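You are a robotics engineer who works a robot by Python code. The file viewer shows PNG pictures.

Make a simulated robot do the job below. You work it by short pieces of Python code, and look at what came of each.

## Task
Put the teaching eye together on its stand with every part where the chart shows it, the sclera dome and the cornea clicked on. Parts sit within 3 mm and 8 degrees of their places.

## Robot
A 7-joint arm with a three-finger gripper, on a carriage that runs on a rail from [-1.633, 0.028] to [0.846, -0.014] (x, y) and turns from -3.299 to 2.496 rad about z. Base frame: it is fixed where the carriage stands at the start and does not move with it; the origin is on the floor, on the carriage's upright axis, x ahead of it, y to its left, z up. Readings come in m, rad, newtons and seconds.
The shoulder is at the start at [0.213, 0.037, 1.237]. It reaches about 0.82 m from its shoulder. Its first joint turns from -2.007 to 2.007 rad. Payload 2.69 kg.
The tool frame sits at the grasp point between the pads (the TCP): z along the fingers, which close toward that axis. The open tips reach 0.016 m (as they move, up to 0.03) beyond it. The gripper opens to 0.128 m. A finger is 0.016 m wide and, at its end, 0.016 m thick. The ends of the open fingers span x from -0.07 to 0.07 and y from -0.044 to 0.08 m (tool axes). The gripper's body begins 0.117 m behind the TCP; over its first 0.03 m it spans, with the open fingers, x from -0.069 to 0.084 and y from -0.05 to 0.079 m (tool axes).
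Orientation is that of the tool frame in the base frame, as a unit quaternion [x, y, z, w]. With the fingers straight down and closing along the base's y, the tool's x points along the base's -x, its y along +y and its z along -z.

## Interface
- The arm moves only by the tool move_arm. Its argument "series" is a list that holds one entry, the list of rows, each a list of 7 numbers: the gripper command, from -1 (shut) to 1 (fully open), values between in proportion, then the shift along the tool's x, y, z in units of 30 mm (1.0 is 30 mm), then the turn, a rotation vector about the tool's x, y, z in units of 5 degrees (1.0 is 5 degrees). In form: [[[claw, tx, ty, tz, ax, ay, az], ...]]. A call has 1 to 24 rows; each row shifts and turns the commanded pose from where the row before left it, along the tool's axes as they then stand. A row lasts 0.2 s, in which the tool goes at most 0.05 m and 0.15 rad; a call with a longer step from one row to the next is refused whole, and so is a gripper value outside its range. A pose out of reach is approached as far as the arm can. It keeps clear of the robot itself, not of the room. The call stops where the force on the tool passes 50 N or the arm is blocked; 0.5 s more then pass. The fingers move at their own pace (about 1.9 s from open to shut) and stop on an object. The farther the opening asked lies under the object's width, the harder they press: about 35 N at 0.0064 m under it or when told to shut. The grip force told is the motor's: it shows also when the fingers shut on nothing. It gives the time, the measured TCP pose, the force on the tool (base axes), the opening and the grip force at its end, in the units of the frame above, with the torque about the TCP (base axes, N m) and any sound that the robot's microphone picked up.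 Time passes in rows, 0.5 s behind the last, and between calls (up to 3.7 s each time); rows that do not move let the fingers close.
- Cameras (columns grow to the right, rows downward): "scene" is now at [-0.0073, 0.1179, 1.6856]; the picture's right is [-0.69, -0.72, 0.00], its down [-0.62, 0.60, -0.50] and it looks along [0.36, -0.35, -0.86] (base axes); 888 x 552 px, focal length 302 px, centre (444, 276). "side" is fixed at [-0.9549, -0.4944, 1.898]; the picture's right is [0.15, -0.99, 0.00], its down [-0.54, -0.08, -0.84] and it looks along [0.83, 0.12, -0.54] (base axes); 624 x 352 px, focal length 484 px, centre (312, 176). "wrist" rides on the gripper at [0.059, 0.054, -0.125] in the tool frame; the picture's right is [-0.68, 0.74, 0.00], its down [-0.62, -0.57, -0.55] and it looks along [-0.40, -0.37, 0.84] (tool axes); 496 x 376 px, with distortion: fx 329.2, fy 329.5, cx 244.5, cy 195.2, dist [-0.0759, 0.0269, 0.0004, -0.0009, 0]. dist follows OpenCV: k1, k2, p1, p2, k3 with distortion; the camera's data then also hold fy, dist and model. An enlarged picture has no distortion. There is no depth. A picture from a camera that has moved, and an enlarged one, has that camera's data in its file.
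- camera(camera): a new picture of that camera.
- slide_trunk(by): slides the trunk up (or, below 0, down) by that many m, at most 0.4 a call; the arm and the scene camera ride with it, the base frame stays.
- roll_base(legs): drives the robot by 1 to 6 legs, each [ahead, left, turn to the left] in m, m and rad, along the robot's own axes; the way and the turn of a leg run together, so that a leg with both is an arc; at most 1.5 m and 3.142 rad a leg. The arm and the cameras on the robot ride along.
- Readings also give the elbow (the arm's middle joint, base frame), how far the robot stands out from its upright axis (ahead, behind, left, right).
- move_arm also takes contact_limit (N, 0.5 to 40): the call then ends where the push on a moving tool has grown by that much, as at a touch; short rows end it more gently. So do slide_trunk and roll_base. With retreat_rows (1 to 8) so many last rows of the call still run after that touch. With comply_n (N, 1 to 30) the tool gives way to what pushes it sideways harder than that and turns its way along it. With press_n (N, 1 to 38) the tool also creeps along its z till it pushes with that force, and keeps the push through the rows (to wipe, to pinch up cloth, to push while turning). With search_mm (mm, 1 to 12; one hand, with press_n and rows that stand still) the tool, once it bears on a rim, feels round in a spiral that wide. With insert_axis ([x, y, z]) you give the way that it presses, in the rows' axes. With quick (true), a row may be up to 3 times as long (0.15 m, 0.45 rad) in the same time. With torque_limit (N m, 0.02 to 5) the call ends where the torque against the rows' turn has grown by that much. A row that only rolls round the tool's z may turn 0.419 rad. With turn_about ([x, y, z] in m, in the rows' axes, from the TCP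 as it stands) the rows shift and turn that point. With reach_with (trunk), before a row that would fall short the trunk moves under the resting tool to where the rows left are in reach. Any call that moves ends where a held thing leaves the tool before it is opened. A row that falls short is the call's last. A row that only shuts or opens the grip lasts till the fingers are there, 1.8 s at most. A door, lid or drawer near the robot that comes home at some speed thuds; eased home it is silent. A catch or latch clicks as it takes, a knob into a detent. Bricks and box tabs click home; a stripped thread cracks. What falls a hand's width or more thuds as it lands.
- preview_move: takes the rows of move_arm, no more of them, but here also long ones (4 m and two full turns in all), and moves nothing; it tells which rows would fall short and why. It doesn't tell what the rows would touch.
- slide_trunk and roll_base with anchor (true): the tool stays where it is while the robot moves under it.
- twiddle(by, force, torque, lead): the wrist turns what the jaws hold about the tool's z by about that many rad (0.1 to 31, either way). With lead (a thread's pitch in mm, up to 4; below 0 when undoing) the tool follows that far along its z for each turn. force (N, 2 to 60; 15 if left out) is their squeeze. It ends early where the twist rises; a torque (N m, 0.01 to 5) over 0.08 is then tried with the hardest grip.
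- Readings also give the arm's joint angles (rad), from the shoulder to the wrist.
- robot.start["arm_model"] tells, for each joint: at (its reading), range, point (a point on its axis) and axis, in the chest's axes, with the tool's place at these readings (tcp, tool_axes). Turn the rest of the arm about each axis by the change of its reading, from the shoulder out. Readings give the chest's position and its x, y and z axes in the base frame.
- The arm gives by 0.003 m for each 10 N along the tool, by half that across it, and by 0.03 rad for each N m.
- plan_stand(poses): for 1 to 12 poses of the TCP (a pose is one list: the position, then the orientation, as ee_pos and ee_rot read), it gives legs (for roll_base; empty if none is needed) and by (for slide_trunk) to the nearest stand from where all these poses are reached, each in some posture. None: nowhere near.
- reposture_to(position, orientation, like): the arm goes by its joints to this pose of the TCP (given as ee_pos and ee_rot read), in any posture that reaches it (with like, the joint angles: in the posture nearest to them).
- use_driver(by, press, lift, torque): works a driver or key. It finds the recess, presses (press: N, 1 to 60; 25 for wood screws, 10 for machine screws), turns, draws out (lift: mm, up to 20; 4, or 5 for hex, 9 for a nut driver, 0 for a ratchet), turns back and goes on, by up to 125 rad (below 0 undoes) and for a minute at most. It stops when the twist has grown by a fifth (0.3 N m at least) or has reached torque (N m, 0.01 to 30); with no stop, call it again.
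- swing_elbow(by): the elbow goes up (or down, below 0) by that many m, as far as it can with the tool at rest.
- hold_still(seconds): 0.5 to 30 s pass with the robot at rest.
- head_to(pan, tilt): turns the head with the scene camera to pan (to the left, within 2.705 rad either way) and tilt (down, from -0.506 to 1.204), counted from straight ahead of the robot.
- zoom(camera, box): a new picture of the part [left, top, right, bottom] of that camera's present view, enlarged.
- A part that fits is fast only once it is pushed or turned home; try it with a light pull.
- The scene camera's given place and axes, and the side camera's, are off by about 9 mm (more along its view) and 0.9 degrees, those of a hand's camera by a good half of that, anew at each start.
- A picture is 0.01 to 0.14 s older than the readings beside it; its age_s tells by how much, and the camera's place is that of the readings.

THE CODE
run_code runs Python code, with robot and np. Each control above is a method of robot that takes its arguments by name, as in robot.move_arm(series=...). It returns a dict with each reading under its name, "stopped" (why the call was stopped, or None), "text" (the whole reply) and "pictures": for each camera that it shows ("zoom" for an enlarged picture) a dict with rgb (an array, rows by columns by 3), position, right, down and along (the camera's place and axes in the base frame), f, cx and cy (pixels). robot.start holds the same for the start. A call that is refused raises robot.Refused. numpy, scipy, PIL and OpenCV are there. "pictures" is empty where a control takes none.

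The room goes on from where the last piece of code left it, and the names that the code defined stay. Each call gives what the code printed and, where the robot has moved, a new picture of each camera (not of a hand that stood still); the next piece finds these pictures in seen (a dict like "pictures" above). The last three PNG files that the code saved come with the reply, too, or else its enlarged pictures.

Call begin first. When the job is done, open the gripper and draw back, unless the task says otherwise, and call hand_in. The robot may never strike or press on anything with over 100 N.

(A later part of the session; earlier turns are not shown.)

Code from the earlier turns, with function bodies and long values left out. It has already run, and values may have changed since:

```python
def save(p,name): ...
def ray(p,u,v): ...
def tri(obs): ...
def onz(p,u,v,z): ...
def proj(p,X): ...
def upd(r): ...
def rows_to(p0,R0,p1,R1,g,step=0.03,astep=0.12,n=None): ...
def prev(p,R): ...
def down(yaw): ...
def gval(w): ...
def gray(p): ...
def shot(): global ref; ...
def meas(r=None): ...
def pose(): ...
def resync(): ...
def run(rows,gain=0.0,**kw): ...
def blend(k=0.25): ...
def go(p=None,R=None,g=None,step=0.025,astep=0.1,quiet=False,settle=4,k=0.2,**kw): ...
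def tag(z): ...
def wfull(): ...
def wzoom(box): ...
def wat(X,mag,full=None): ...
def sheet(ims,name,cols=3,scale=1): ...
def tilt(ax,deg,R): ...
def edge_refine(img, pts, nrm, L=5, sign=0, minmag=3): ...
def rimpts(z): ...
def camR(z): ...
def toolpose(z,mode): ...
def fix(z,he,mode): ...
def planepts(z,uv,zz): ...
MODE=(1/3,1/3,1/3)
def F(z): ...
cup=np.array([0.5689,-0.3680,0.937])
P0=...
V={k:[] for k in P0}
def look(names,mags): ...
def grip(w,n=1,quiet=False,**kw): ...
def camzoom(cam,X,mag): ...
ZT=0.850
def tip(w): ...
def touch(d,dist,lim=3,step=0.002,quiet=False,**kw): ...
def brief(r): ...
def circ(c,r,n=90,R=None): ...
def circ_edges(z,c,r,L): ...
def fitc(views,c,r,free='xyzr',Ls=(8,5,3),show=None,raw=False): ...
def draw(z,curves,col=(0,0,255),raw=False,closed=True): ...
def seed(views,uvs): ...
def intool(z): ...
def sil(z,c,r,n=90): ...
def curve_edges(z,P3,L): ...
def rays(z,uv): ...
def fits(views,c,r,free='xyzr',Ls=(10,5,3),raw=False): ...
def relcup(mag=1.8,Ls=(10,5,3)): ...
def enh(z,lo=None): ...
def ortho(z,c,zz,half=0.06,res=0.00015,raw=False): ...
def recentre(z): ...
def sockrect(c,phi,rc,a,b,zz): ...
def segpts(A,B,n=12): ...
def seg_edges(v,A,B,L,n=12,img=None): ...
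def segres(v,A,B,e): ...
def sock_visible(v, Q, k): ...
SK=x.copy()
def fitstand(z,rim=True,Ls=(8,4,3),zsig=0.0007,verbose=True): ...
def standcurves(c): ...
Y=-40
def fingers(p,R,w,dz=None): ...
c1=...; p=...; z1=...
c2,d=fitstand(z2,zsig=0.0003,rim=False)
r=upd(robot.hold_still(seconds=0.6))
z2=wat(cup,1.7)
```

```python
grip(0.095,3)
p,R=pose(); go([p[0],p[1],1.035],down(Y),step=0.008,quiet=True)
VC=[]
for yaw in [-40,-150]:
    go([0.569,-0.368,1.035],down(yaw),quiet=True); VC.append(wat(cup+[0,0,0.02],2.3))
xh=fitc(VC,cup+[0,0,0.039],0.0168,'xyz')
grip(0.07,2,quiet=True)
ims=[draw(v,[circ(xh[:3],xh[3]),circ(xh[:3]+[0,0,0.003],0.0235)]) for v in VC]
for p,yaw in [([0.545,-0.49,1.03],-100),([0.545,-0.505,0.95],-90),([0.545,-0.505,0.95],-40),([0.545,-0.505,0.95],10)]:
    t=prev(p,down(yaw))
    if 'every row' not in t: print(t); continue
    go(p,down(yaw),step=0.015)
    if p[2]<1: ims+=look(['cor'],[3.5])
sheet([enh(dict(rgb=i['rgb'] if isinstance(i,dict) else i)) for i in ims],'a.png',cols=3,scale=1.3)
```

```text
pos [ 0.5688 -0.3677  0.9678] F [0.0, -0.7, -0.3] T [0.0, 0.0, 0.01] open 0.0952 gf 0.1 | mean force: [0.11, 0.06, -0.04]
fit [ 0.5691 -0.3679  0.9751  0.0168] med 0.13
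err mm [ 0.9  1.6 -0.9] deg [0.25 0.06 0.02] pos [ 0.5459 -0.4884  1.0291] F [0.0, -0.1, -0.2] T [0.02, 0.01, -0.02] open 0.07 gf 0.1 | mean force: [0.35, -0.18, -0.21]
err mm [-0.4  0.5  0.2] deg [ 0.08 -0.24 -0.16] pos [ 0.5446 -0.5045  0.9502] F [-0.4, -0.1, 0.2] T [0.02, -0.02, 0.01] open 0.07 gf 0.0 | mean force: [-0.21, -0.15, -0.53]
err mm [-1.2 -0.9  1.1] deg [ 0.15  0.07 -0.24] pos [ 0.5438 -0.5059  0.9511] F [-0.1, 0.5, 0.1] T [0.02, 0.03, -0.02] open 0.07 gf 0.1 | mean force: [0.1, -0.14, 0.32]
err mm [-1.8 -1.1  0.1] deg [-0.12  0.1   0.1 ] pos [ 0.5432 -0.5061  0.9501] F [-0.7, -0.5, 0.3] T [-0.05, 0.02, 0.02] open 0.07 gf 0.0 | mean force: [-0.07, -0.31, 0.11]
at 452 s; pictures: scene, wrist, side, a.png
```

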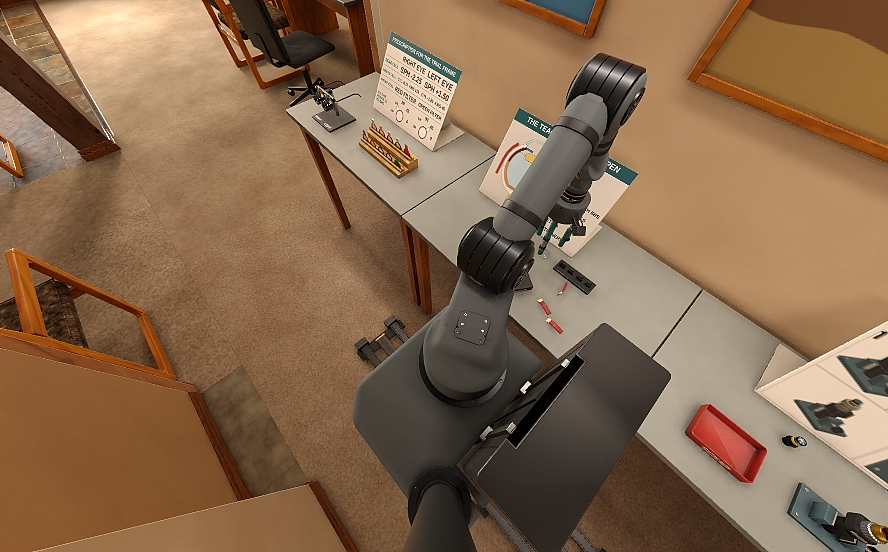

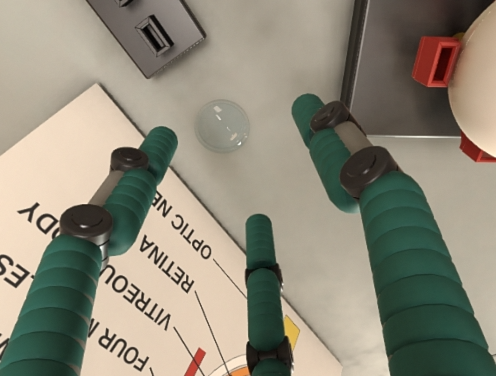

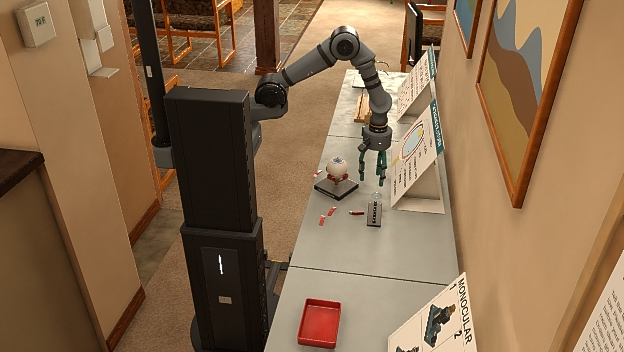

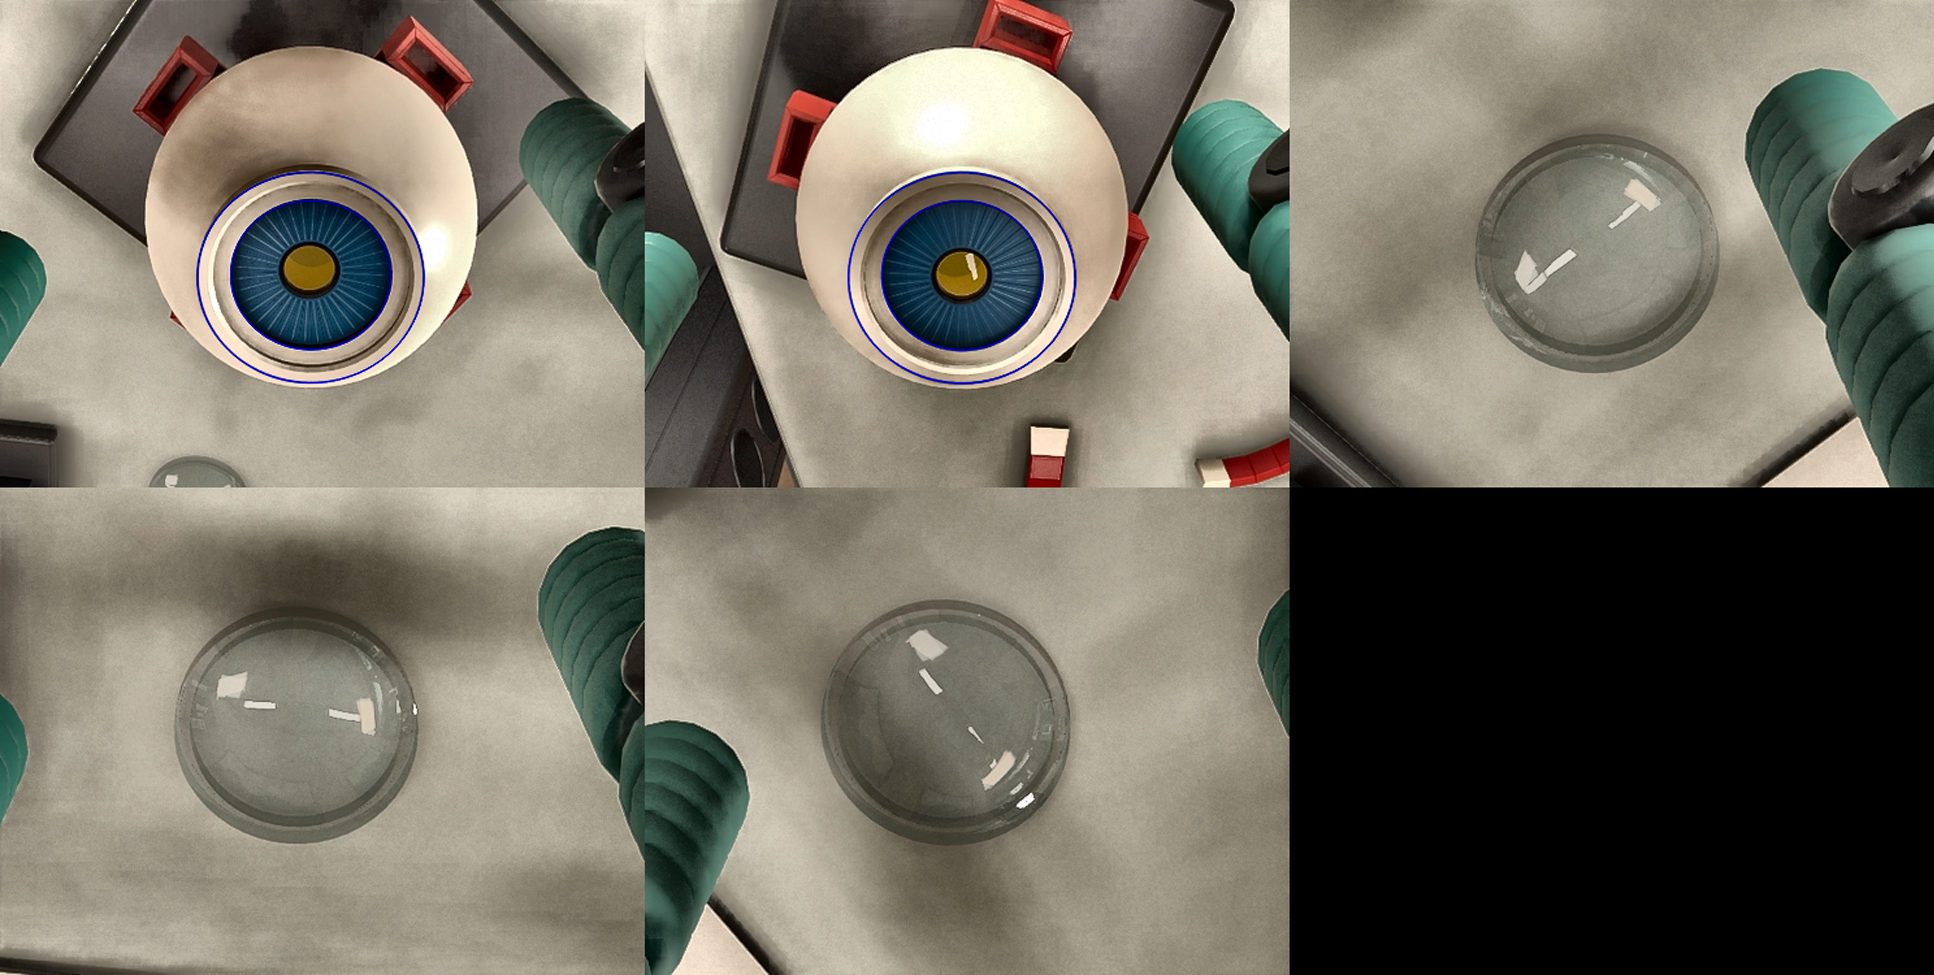

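```python
s0=seed(V['cor'],[(236,195),(228,182),(232,180)]); print(s0)
xco=fitc([enh(v) for v in V['cor']],s0[0],0.0202,'xyzr',Ls=(4,3,2))
f=wfull()
print(onz(F(f),98,84,ZT),onz(F(f),149,78,ZT),onz(F(f),205,38,ZT+0.008),onz(F(f),240,265,ZT))
sheet([draw(enh(v),[circ(xco[:3],xco[3])]) for v in V['cor']]+[draw(f,fingers(np.r_[xco[:2],0.881],down(-40),0.054)+fingers(np.r_[xco[:2],0.881],down(180),0.054)),camzoom('side',xco[:3],6)],'a.png',cols=3,scale=1.1)
```

```text
(array([ 0.543 , -0.5231,  0.8487]), [0.0004, 0.0005, 0.0002])
fit [ 0.5431 -0.5231  0.8488  0.0201] med 0.08
[ 0.4706 -0.5767  0.85  ] [ 0.4873 -0.5445  0.85  ] [ 0.4875 -0.4963  0.858 ] [ 0.6682 -0.5893  0.85  ]
at 452 s; pictures: none, as the robot has not moved
```

```python
sheet([draw(enh(v),[circ(xco[:3],xco[3])]) for v in V['cor']]+[draw(f,fingers(np.r_[xco[:2],0.881],down(-60),0.054)),camzoom('side',xco[:3],6)],'a.png',cols=3,scale=1.0)
```

```text
at 452 s; pictures: a.png
```

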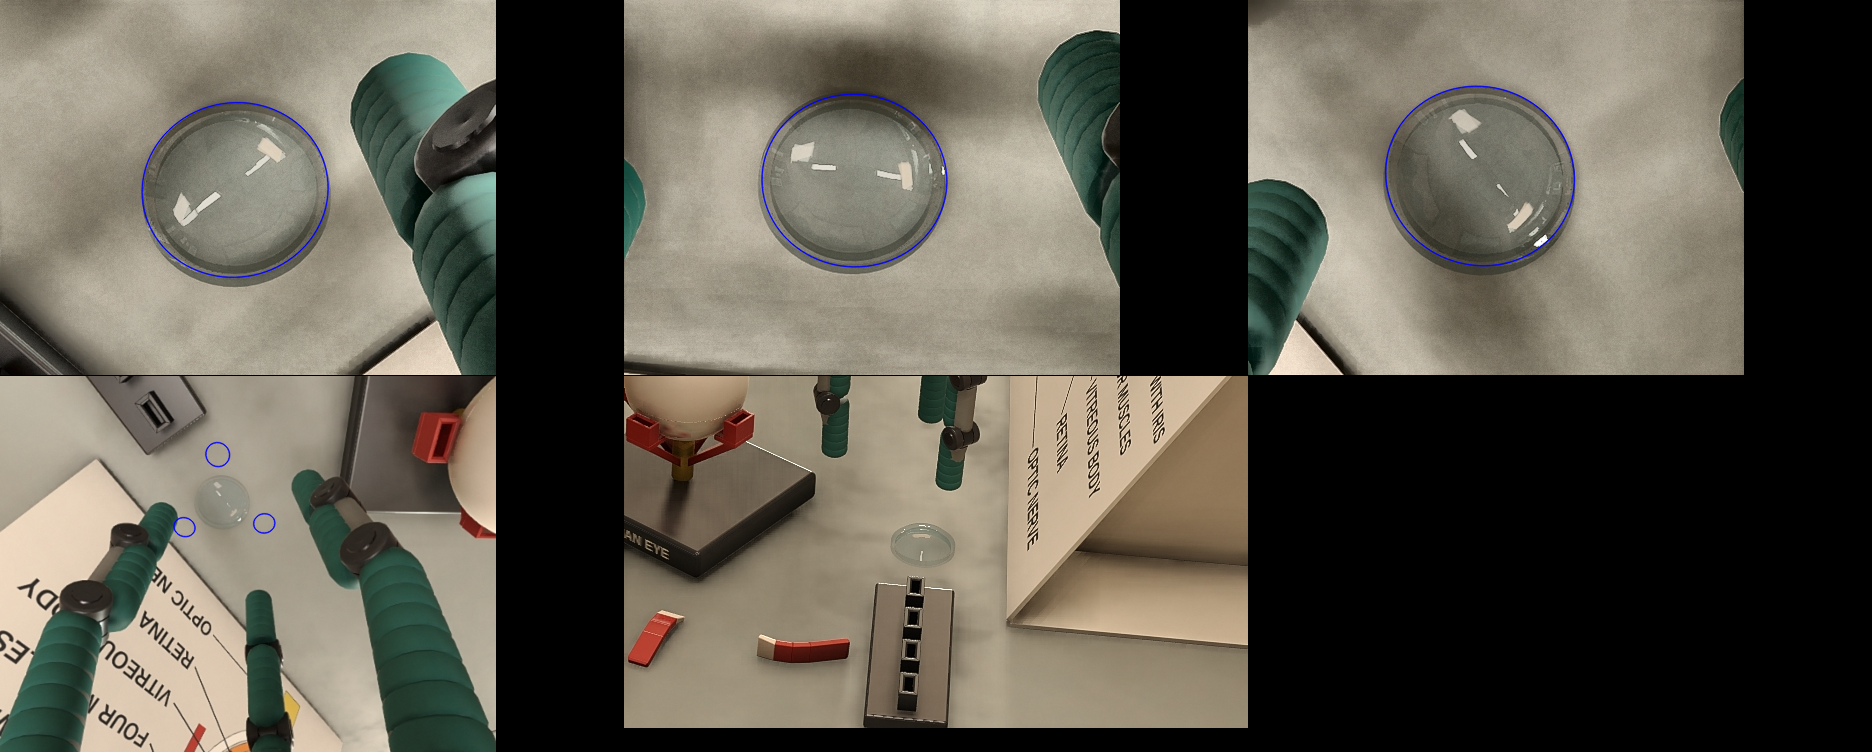

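```python
Y=0
grip(0.054,2,quiet=True)
go([*xco[:2],0.93],down(Y),step=0.01,quiet=True)
go([*xco[:2],0.893],down(Y),step=0.008,contact_limit=5)
z2=wat(xco[:3],2.6); x2=fitc([enh(z2)],xco[:3],xco[3],'xy',Ls=(5,3,2)); tp=toolpose(z2,MODE)[0]; dd=x2[:2]-tp[:2]; print(dd*1000)
p,R=pose(); go([*(p[:2]+0.7*dd),0.885],down(Y),step=0.004,contact_limit=5)
r=touch([0,0,-1],0.012,3,0.001)
p,R=pose(); go(p+[0,0,0.0015],down(Y),step=0.001,k=0)
z3=wat(xco[:3],2.6)
sheet([draw(enh(z2),[circ(x2[:3],x2[3])]),enh(z3)],'a.png',cols=2,scale=1.5)
```

```text
err mm [-0.2 -1.7  0.3] deg [ 0.11  0.23 -0.11] pos [ 0.5429 -0.5248  0.8933] F [-0.1, -0.7, -0.4] T [-0.03, 0.0, -0.02] open 0.0541 gf 0.1 | mean force: [-0.17, -0.09, -0.24]
fit [ 0.5434 -0.5227  0.8488  0.0201] med 0.05
[0.3578 1.7764]
err mm [-0.  -1.6  1. ] deg [ 0.11  0.23 -0.11] pos [ 0.5433 -0.5238  0.886 ] F [1.1, -0.1, 1.0] T [0.03, 0.0, -0.02] open 0.0541 gf 0.1 | mean force: [0.52, 0.12, -0.26]
pos [ 0.5442 -0.5218  0.8797] F [-0.6, 0.1, 0.9] T [0.02, 0.01, 0.0] open 0.0541 gf 0.0 | stopped in row 8: the force on the tool changed by as much as was asked; the commanded pose now lies on the row's line, as far along as the tool got
err mm [-0.9  0.2 -0.5] deg [ 0.    0.   -0.11] pos [ 0.5424 -0.5223  0.8807] F [-0.4, 0.3, -0.2] T [-0.01, 0.03, 0.0] open 0.0541 gf 0.0 | mean force: [-0.21, -0.26, -0.2]
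at 463 s; pictures: scene, wrist, side, a.png
```

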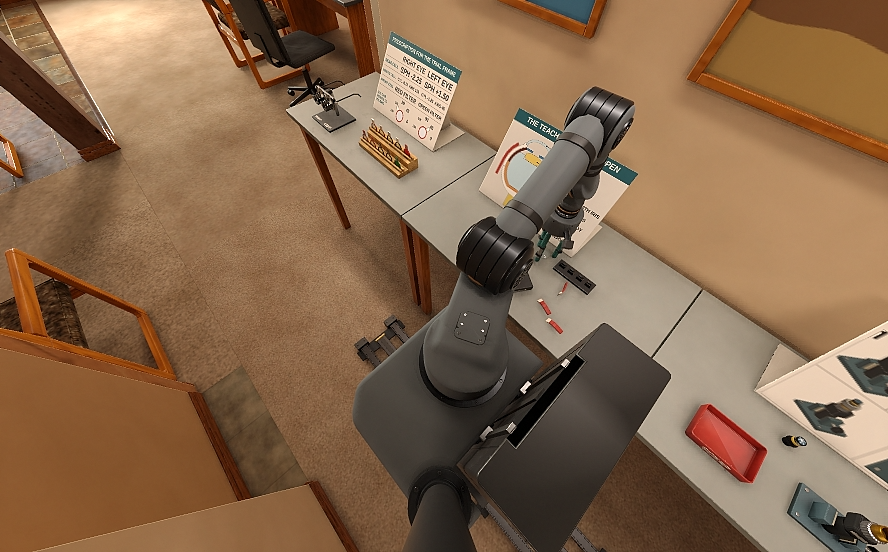

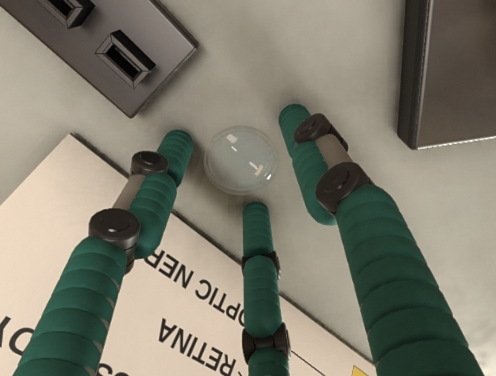

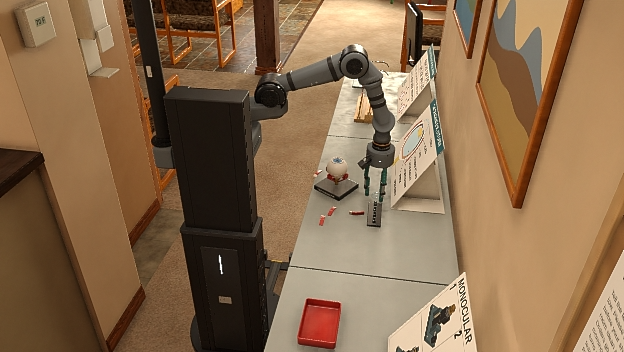

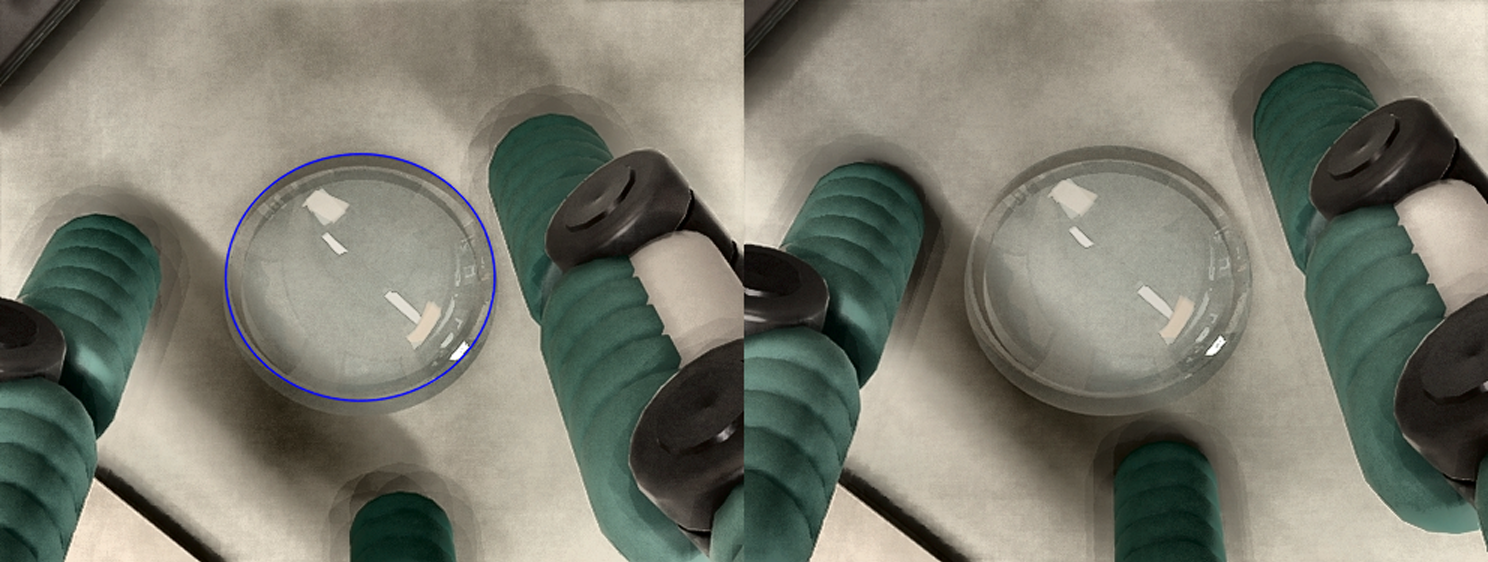

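```python
grip(0.045,2)
grip(0.037,3)
p,R=pose(); go(p+[0,0,0.02],down(Y),step=0.004)
z2=wat(xco[:3]+[0,0,0.02],2.6); x2=fitc([intool(enh(z2))],[0,0,0.032],xco[3],'xyz',raw=True,Ls=(4,3,2))
sheet([enh(z2),draw(intool(z2),[circ(x2[:3],x2[3])],raw=True)],'a.png',cols=2,scale=1.5)
```

```text
pos [ 0.5425 -0.5223  0.8807] F [-0.4, -0.7, -0.4] T [-0.03, -0.02, 0.02] open 0.045 gf 0.1 | mean force: [0.11, 0.16, -0.11]
pos [ 0.5425 -0.5223  0.8807] F [1.3, -0.2, -0.8] T [-0.03, 0.02, -0.03] open 0.0392 gf 7.8 | mean force: [0.15, -0.11, 0.07]
err mm [0.1 1.1 0.5] deg [ 0.    0.   -0.11] pos [ 0.5434 -0.5214  0.9017] F [0.0, 0.8, -0.4] T [-0.01, -0.02, 0.04] open 0.0392 gf 8.0 | mean force: [-0.31, 0.19, 0.26]
fit [-0.0005 -0.0008  0.0323  0.0201] med 0.06
at 468 s; pictures: scene, wrist, side, a.png
```

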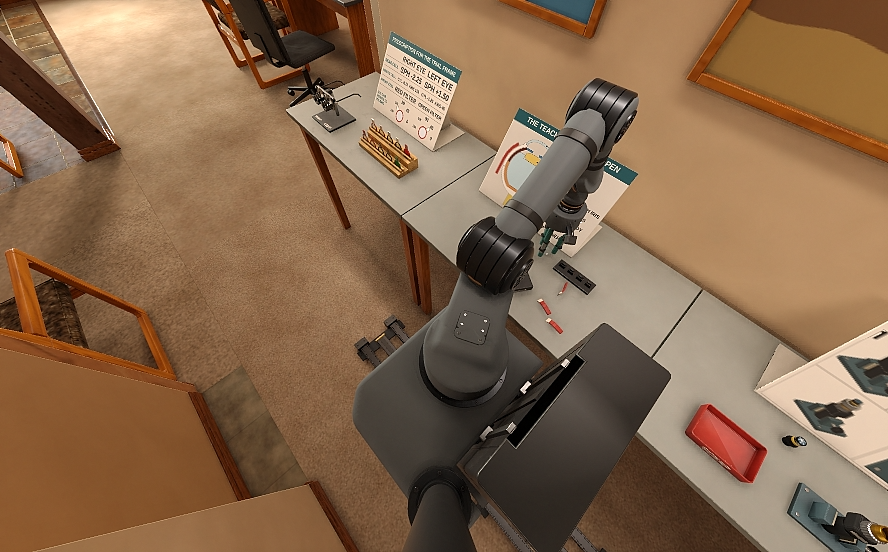

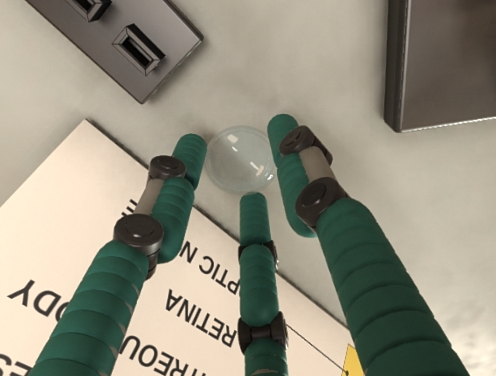

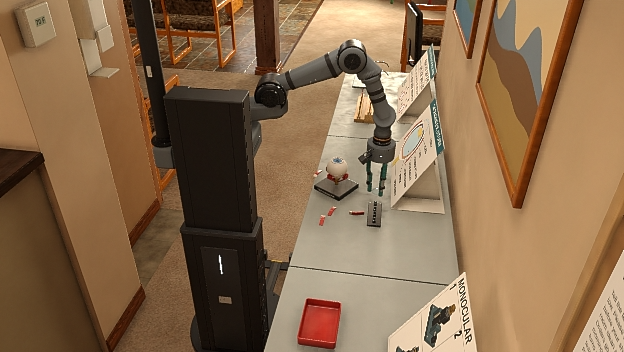

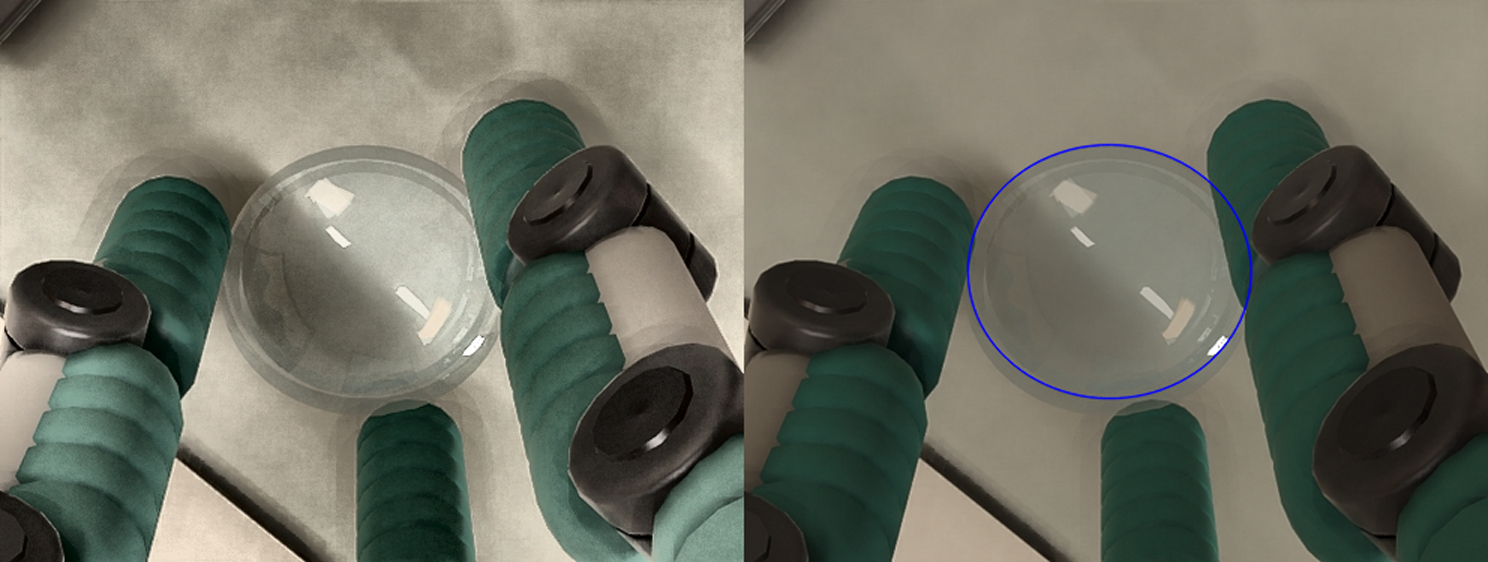

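```python
p,R=pose()
go([p[0],p[1]+0.01,1.04],down(Y),step=0.012,quiet=True)
go([*xh[:2],1.04],down(Y),step=0.015,quiet=True)
def relhole(mag=2.4):
    z=wat(xh[:3],mag); x=fitc([z],xh[:3],0.0168,'xy',Ls=(7,4,3)); tp=toolpose(z,MODE)[0]
    xt=fitc([intool(z)],[0,0,tp[2]-xh[2]],0.0168,'xyz',Ls=(7,4,3),raw=True)
    print('hole-tool mm',((x[:3]-tp)*1000).round(1)); return z,x,x[:2]-tp[:2]
go([*xh[:2],1.018],down(Y),step=0.005)
z1,x1,d=relhole()
p,R=pose(); go([*(p[:2]+0.7*d),1.012],down(Y),step=0.002,k=0,contact_limit=3)
z2,x2,d=relhole()
sheet([draw(z1,[circ(x1[:3],x1[3])]),draw(z2,[circ(x2[:3],x2[3])])],'a.png',cols=2,scale=1.8)
```

```text
err mm [ 0.1 -1.2 -0.5] deg [ 0.    0.   -0.11] pos [ 0.5692 -0.3691  1.0175] F [-0.4, 0.0, 0.5] T [0.01, 0.02, 0.0] open 0.0392 gf 7.2 | mean force: [0.44, 0.09, -0.23]
fit [ 0.569  -0.3679  0.9751  0.0168] med 0.08
fit [0.0007 0.0012 0.0414 0.0168] med 0.0
hole-tool mm [ -0.4   0.7 -42.5]
err mm [-1.1  0.7  0.1] deg [ 0.    0.   -0.11] pos [ 0.5678 -0.3669  1.0121] F [-0.4, -0.6, -0.5] T [-0.01, 0.01, 0.01] open 0.0392 gf 8.0 | mean force: [-0.04, -0.11, 0.05]
fit [ 0.5689 -0.3679  0.9751  0.0168] med 0.13
fit [-0.      0.0001  0.0354  0.0168] med 0.03
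hole-tool mm [  0.4  -0.5 -36.7]
at 477 s; pictures: scene, wrist, side, a.png
```

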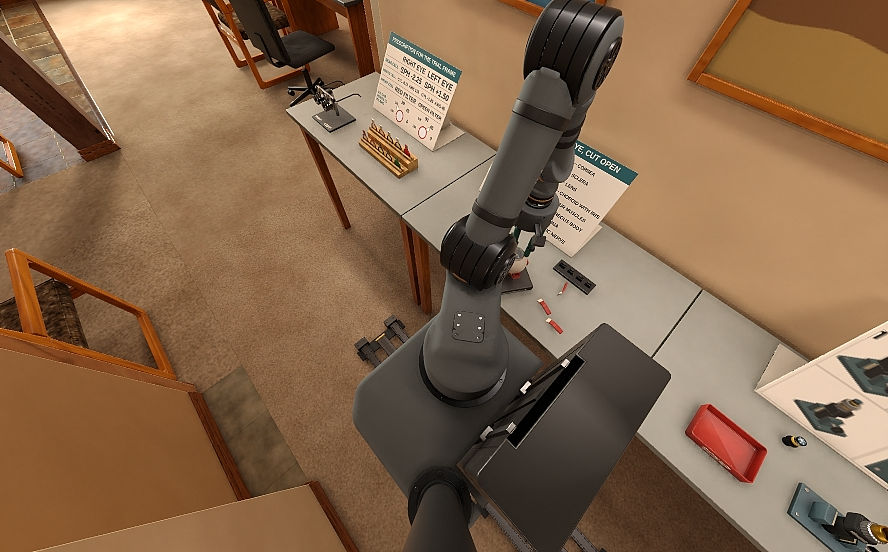

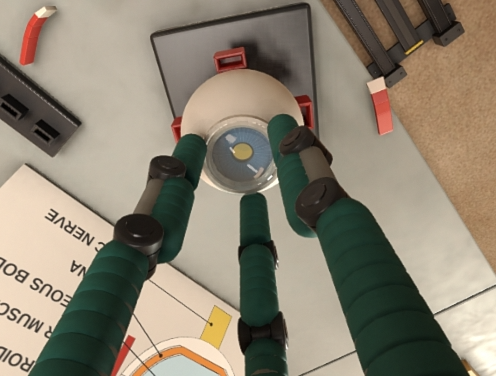

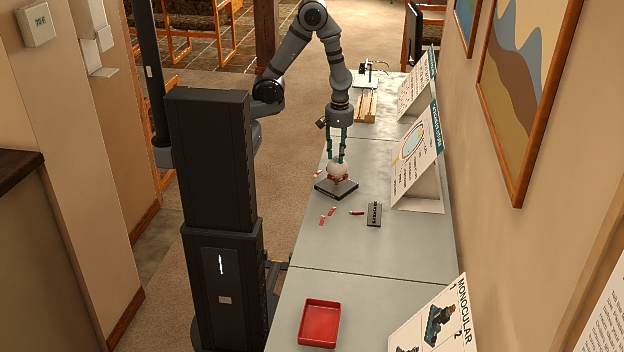

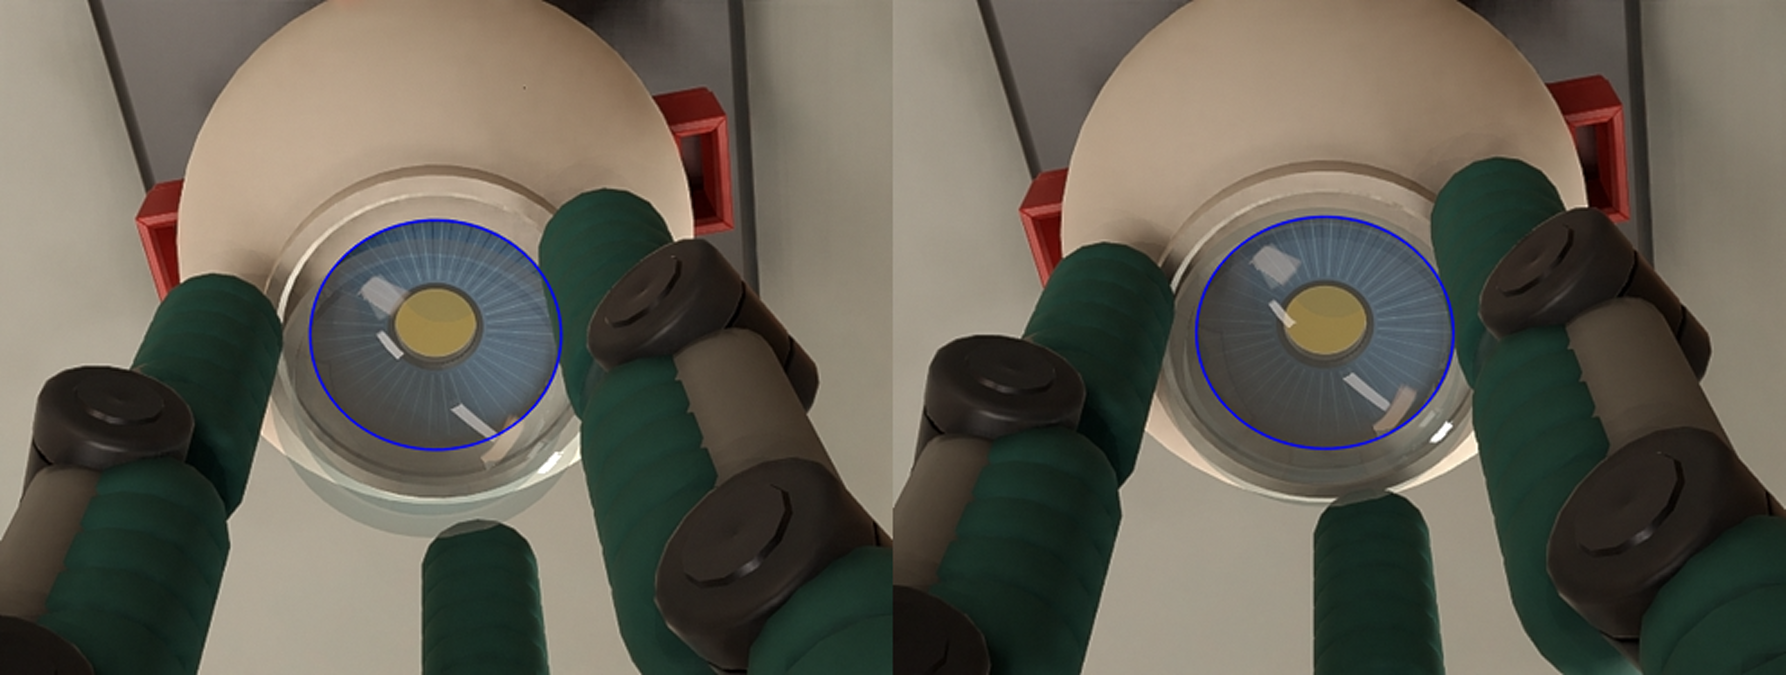

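```python
r=touch([0,0,-1],0.008,3,0.0006)
z2,x2,d=relhole()
sheet([enh(z2),camzoom('side',xh[:3],6)],'a.png',cols=2,scale=1.5)
```

```text
pos [ 0.5681 -0.3682  1.0094] F [0.4, -0.7, -1.0] T [0.0, -0.01, -0.02] open 0.0392 gf 10.1 | stopped in row 8: the force on the tool changed by as much as was asked; the commanded pose now lies on the row's line, as far along as the tool got
fit [ 0.5693 -0.3685  0.9751  0.0168] med 0.19
fit [-0.0001 -0.0001  0.0324  0.0168] med 0.04
hole-tool mm [  0.7  -0.8 -34.2]
at 479 s; pictures: scene, wrist, side, a.png
```

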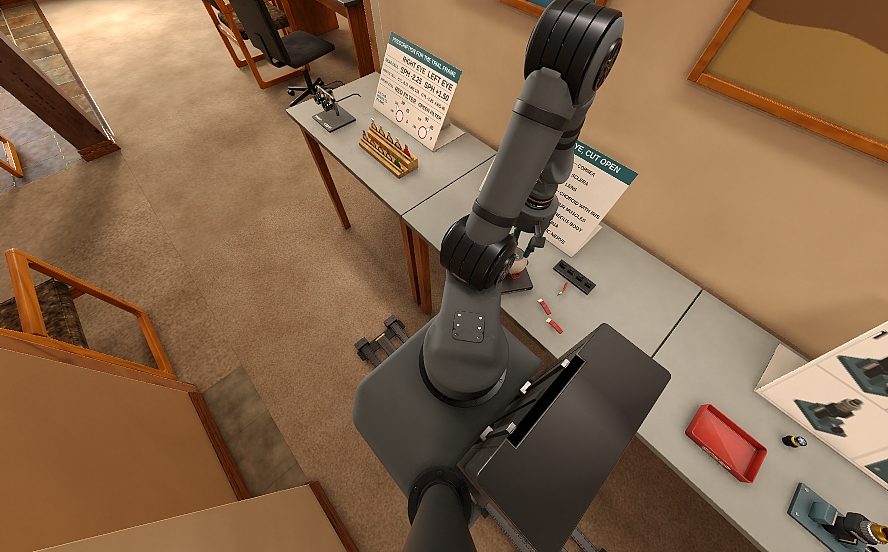

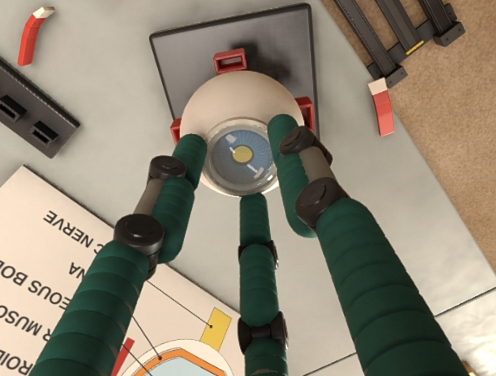

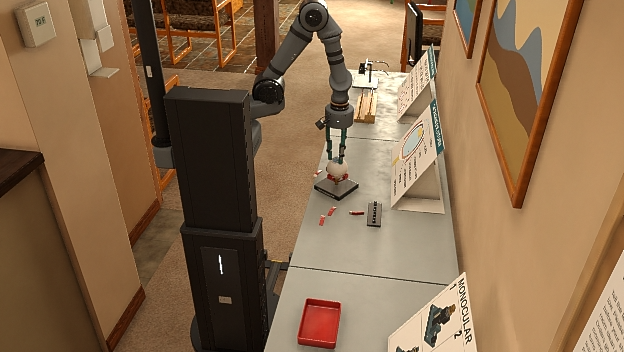

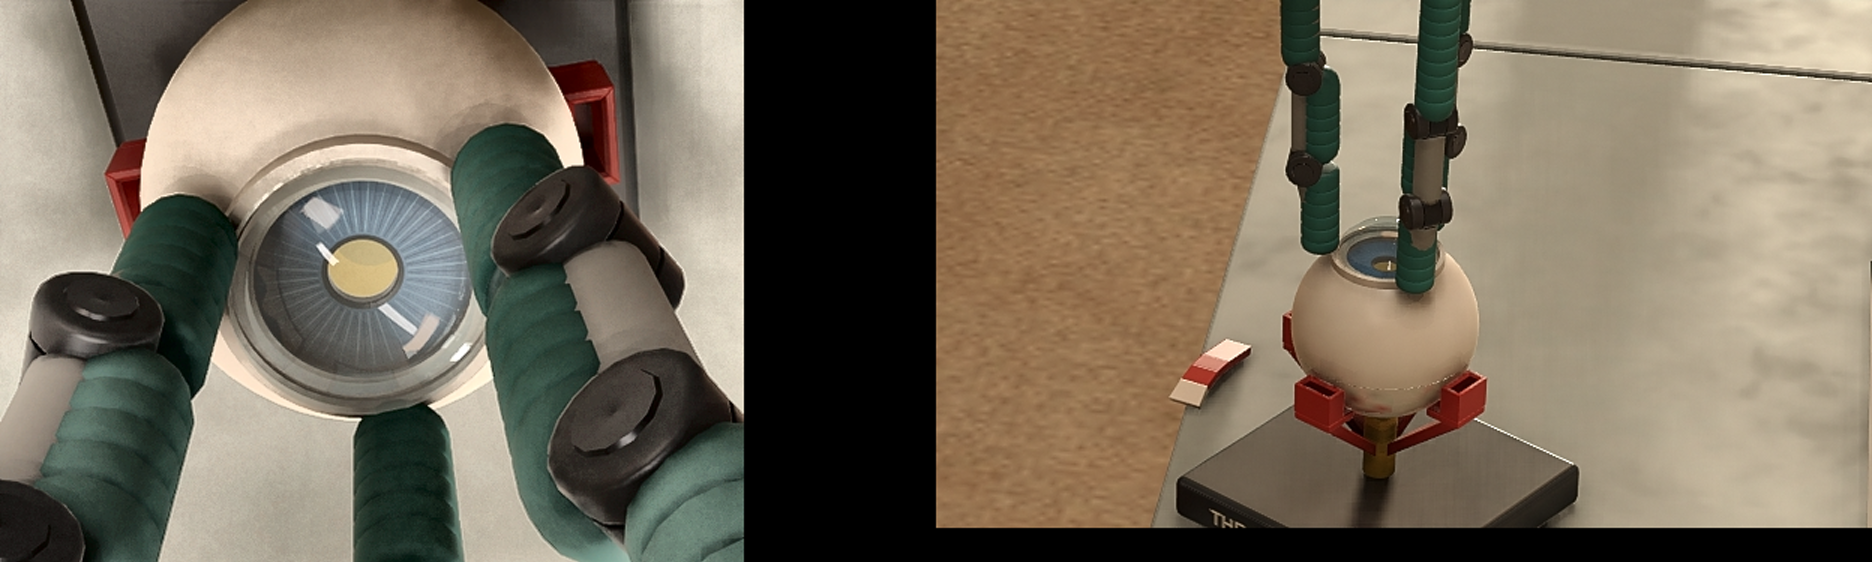

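```python
grip(0.052,2)
p,R=pose(); go(p+[0,0,0.025],down(Y),step=0.004)
z2,x2,d=relhole(3)
sheet([enh(z2),camzoom('side',xh[:3],6)],'a.png',cols=2,scale=1.5)
```

```text
pos [ 0.5696 -0.3682  1.0095] F [-0.6, -1.0, 0.2] T [-0.01, -0.04, 0.01] open 0.052 gf 0.0 | mean force: [0.14, 0.12, -0.19]
err mm [-1.5  0.1 -0.2] deg [ 0.    0.   -0.11] pos [ 0.5674 -0.3675  1.0342] F [0.2, 0.7, -0.8] T [0.06, -0.03, 0.02] open 0.052 gf 0.1 | mean force: [0.2, 0.13, 0.15]
fit [ 0.5697 -0.3674  0.9751  0.0168] med 0.17
fit [-0.0003  0.0012  0.0546  0.0168] med 0.09
hole-tool mm [  1.4   0.1 -59. ]
at 483 s; pictures: scene, wrist, side, a.png
```

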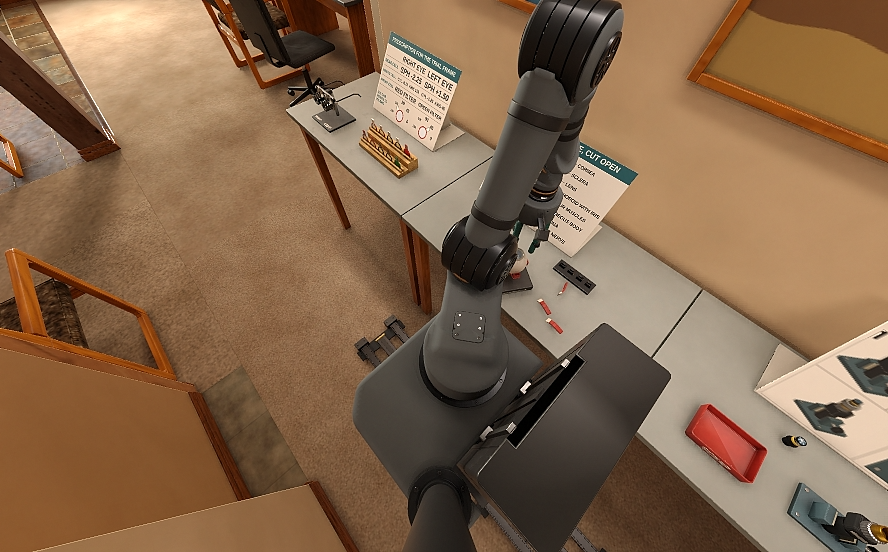

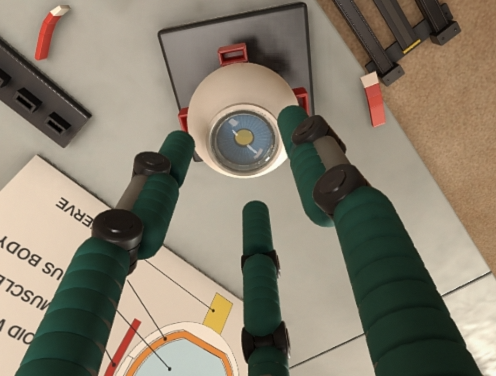

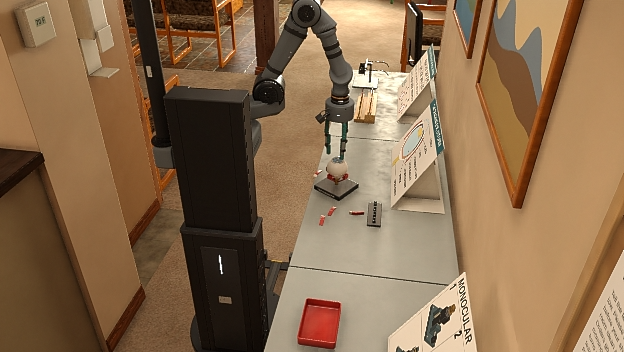

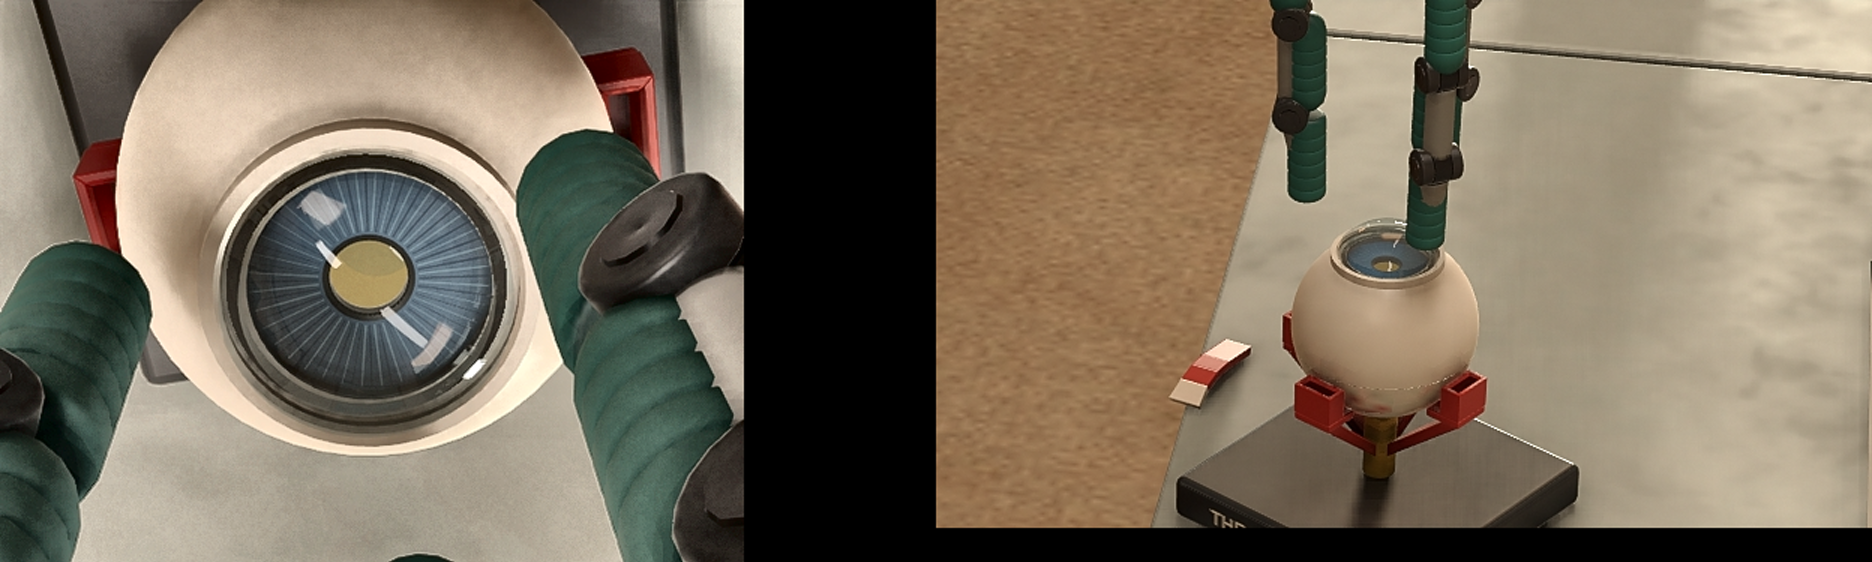

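```python
grip(0.010,3)
go([0.5691,-0.3679,1.022],down(Y),step=0.004)
for lim in (4,8,12):
    r=touch([0,0,-1],0.012 if lim==4 else 0.007,lim,0.0006)
    if 'heard' in r['text']: break
```

```text
pos [ 0.5674 -0.3675  1.0342] F [0.2, -0.3, 0.3] T [0.0, 0.01, 0.0] open 0.0099 gf 0.2 | mean force: [-0.04, -0.04, -0.04]
err mm [ 0.4 -0.7 -0.2] deg [ 0.    0.   -0.11] pos [ 0.5695 -0.3686  1.0218] F [-0.1, -0.5, 0.1] T [0.02, -0.02, 0.0] open 0.0099 gf 0.0 | mean force: [-0.04, 0.02, -0.11]
pos [ 0.5705 -0.3702  1.0175] F [-0.6, 0.5, 0.1] T [-0.01, 0.01, 0.02] open 0.0099 gf 0.1 | heard: snap | stopped in row 11: the force on the tool changed by as much as was asked; the commanded pose now lies on the row's line, as far along as the tool got
at 489 s; pictures: scene, wrist, side
```

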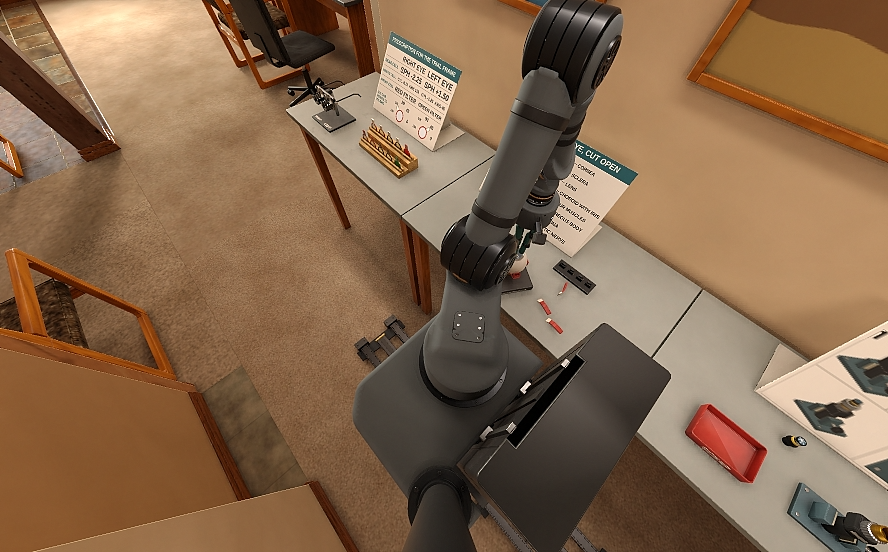

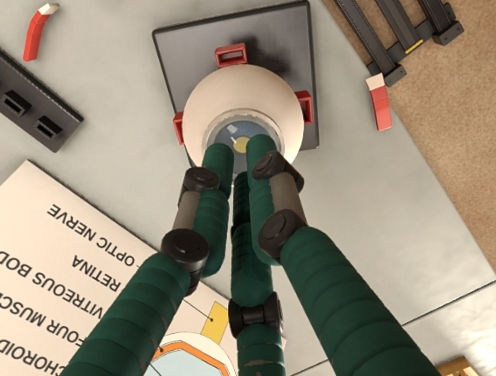

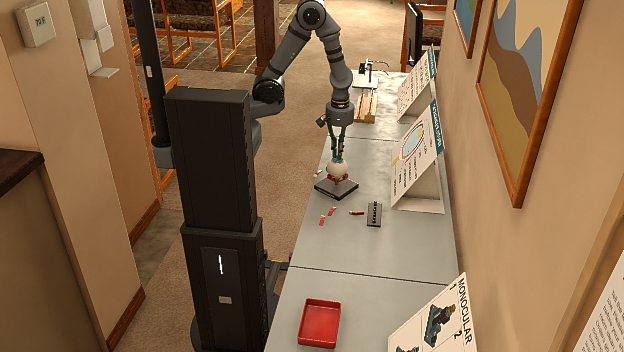

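```python
p,R=pose(); go([p[0],p[1],1.05],down(Y),step=0.008,quiet=True)
grip(0.128,2,quiet=True)
go([0.39,-0.39,1.05],down(-40),quiet=True)
ims=[]
P0['m2']=[0.424,-0.369,0.855];P0['m3']=[0.368,-0.341,0.855];P0['m4']=[0.420,-0.458,0.855];P0['rack']=[0.42,-0.525,0.865]
for p,yaw in [([0.39,-0.39,0.97],-40),([0.39,-0.39,0.97],-130),([0.39,-0.41,0.97],-200),([0.37,-0.39,0.97],-100),([0.37,-0.40,0.97],20)]:
    t=prev(p,down(yaw))
    if 'every row' not in t: print(yaw,t); continue
    go(p,down(yaw))
    ims+=look(['m2','m3','m4'],[3.6,3.6,3.6])
    look(['rack'],[2])
print({k:len(v) for k,v in V.items()})
sheet(V['m2'],'a.png',cols=3,scale=1.3);sheet(V['m3'],'b.png',cols=3,scale=1.3);sheet(V['m4'],'c.png',cols=3,scale=1.3)
```

```text
err mm [0.2 1.1 2.1] deg [-0.15 -0.07  0.12] pos [ 0.3902 -0.3889  0.9721] F [0.6, 0.5, -0.8] T [-0.01, 0.0, 0.03] open 0.1278 gf 0.0 | mean force: [0.11, -0.13, -0.36]
err mm [ 0.2 -1.3  0.2] deg [-0.26 -0.25 -0.2 ] pos [ 0.3902 -0.3913  0.9702] F [1.0, -0.3, -0.1] T [0.0, -0.01, 0.02] open 0.1278 gf 0.0 | mean force: [-0.2, -0.09, -0.09]
err mm [-0.3 -0.2  0. ] deg [ 0.21 -0.15 -0.04] pos [ 0.3897 -0.4102  0.97  ] F [0.5, 0.0, 0.8] T [-0.01, -0.05, 0.01] open 0.1278 gf 0.1 | mean force: [-0.01, -0.17, 0.46]
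err mm [-1.4 -0.1  0.1] deg [0.09 0.07 0.18] pos [ 0.3686 -0.3901  0.9701] F [0.6, -0.8, 0.1] T [0.0, -0.02, 0.0] open 0.1278 gf 0.1 | mean force: [-0.26, 0.18, -0.05]
err mm [ 0.3  0.3 -0.4] deg [0.19 0.27 0.04] pos [ 0.3703 -0.3997  0.9696] F [0.8, -0.1, 0.4] T [-0.02, -0.01, -0.04] open 0.1278 gf 0.1 | mean force: [-0.11, 0.06, -0.4]
{'ret': 3, 'lens': 3, 'scl': 3, 'cor': 3, 'vit': 3, 'cho': 2, 'm1': 0, 'm2': 5, 'm3': 5, 'm4': 5, 'rack': 4}
at 515 s; pictures: scene, wrist, side, a.png, b.png, c.png
```

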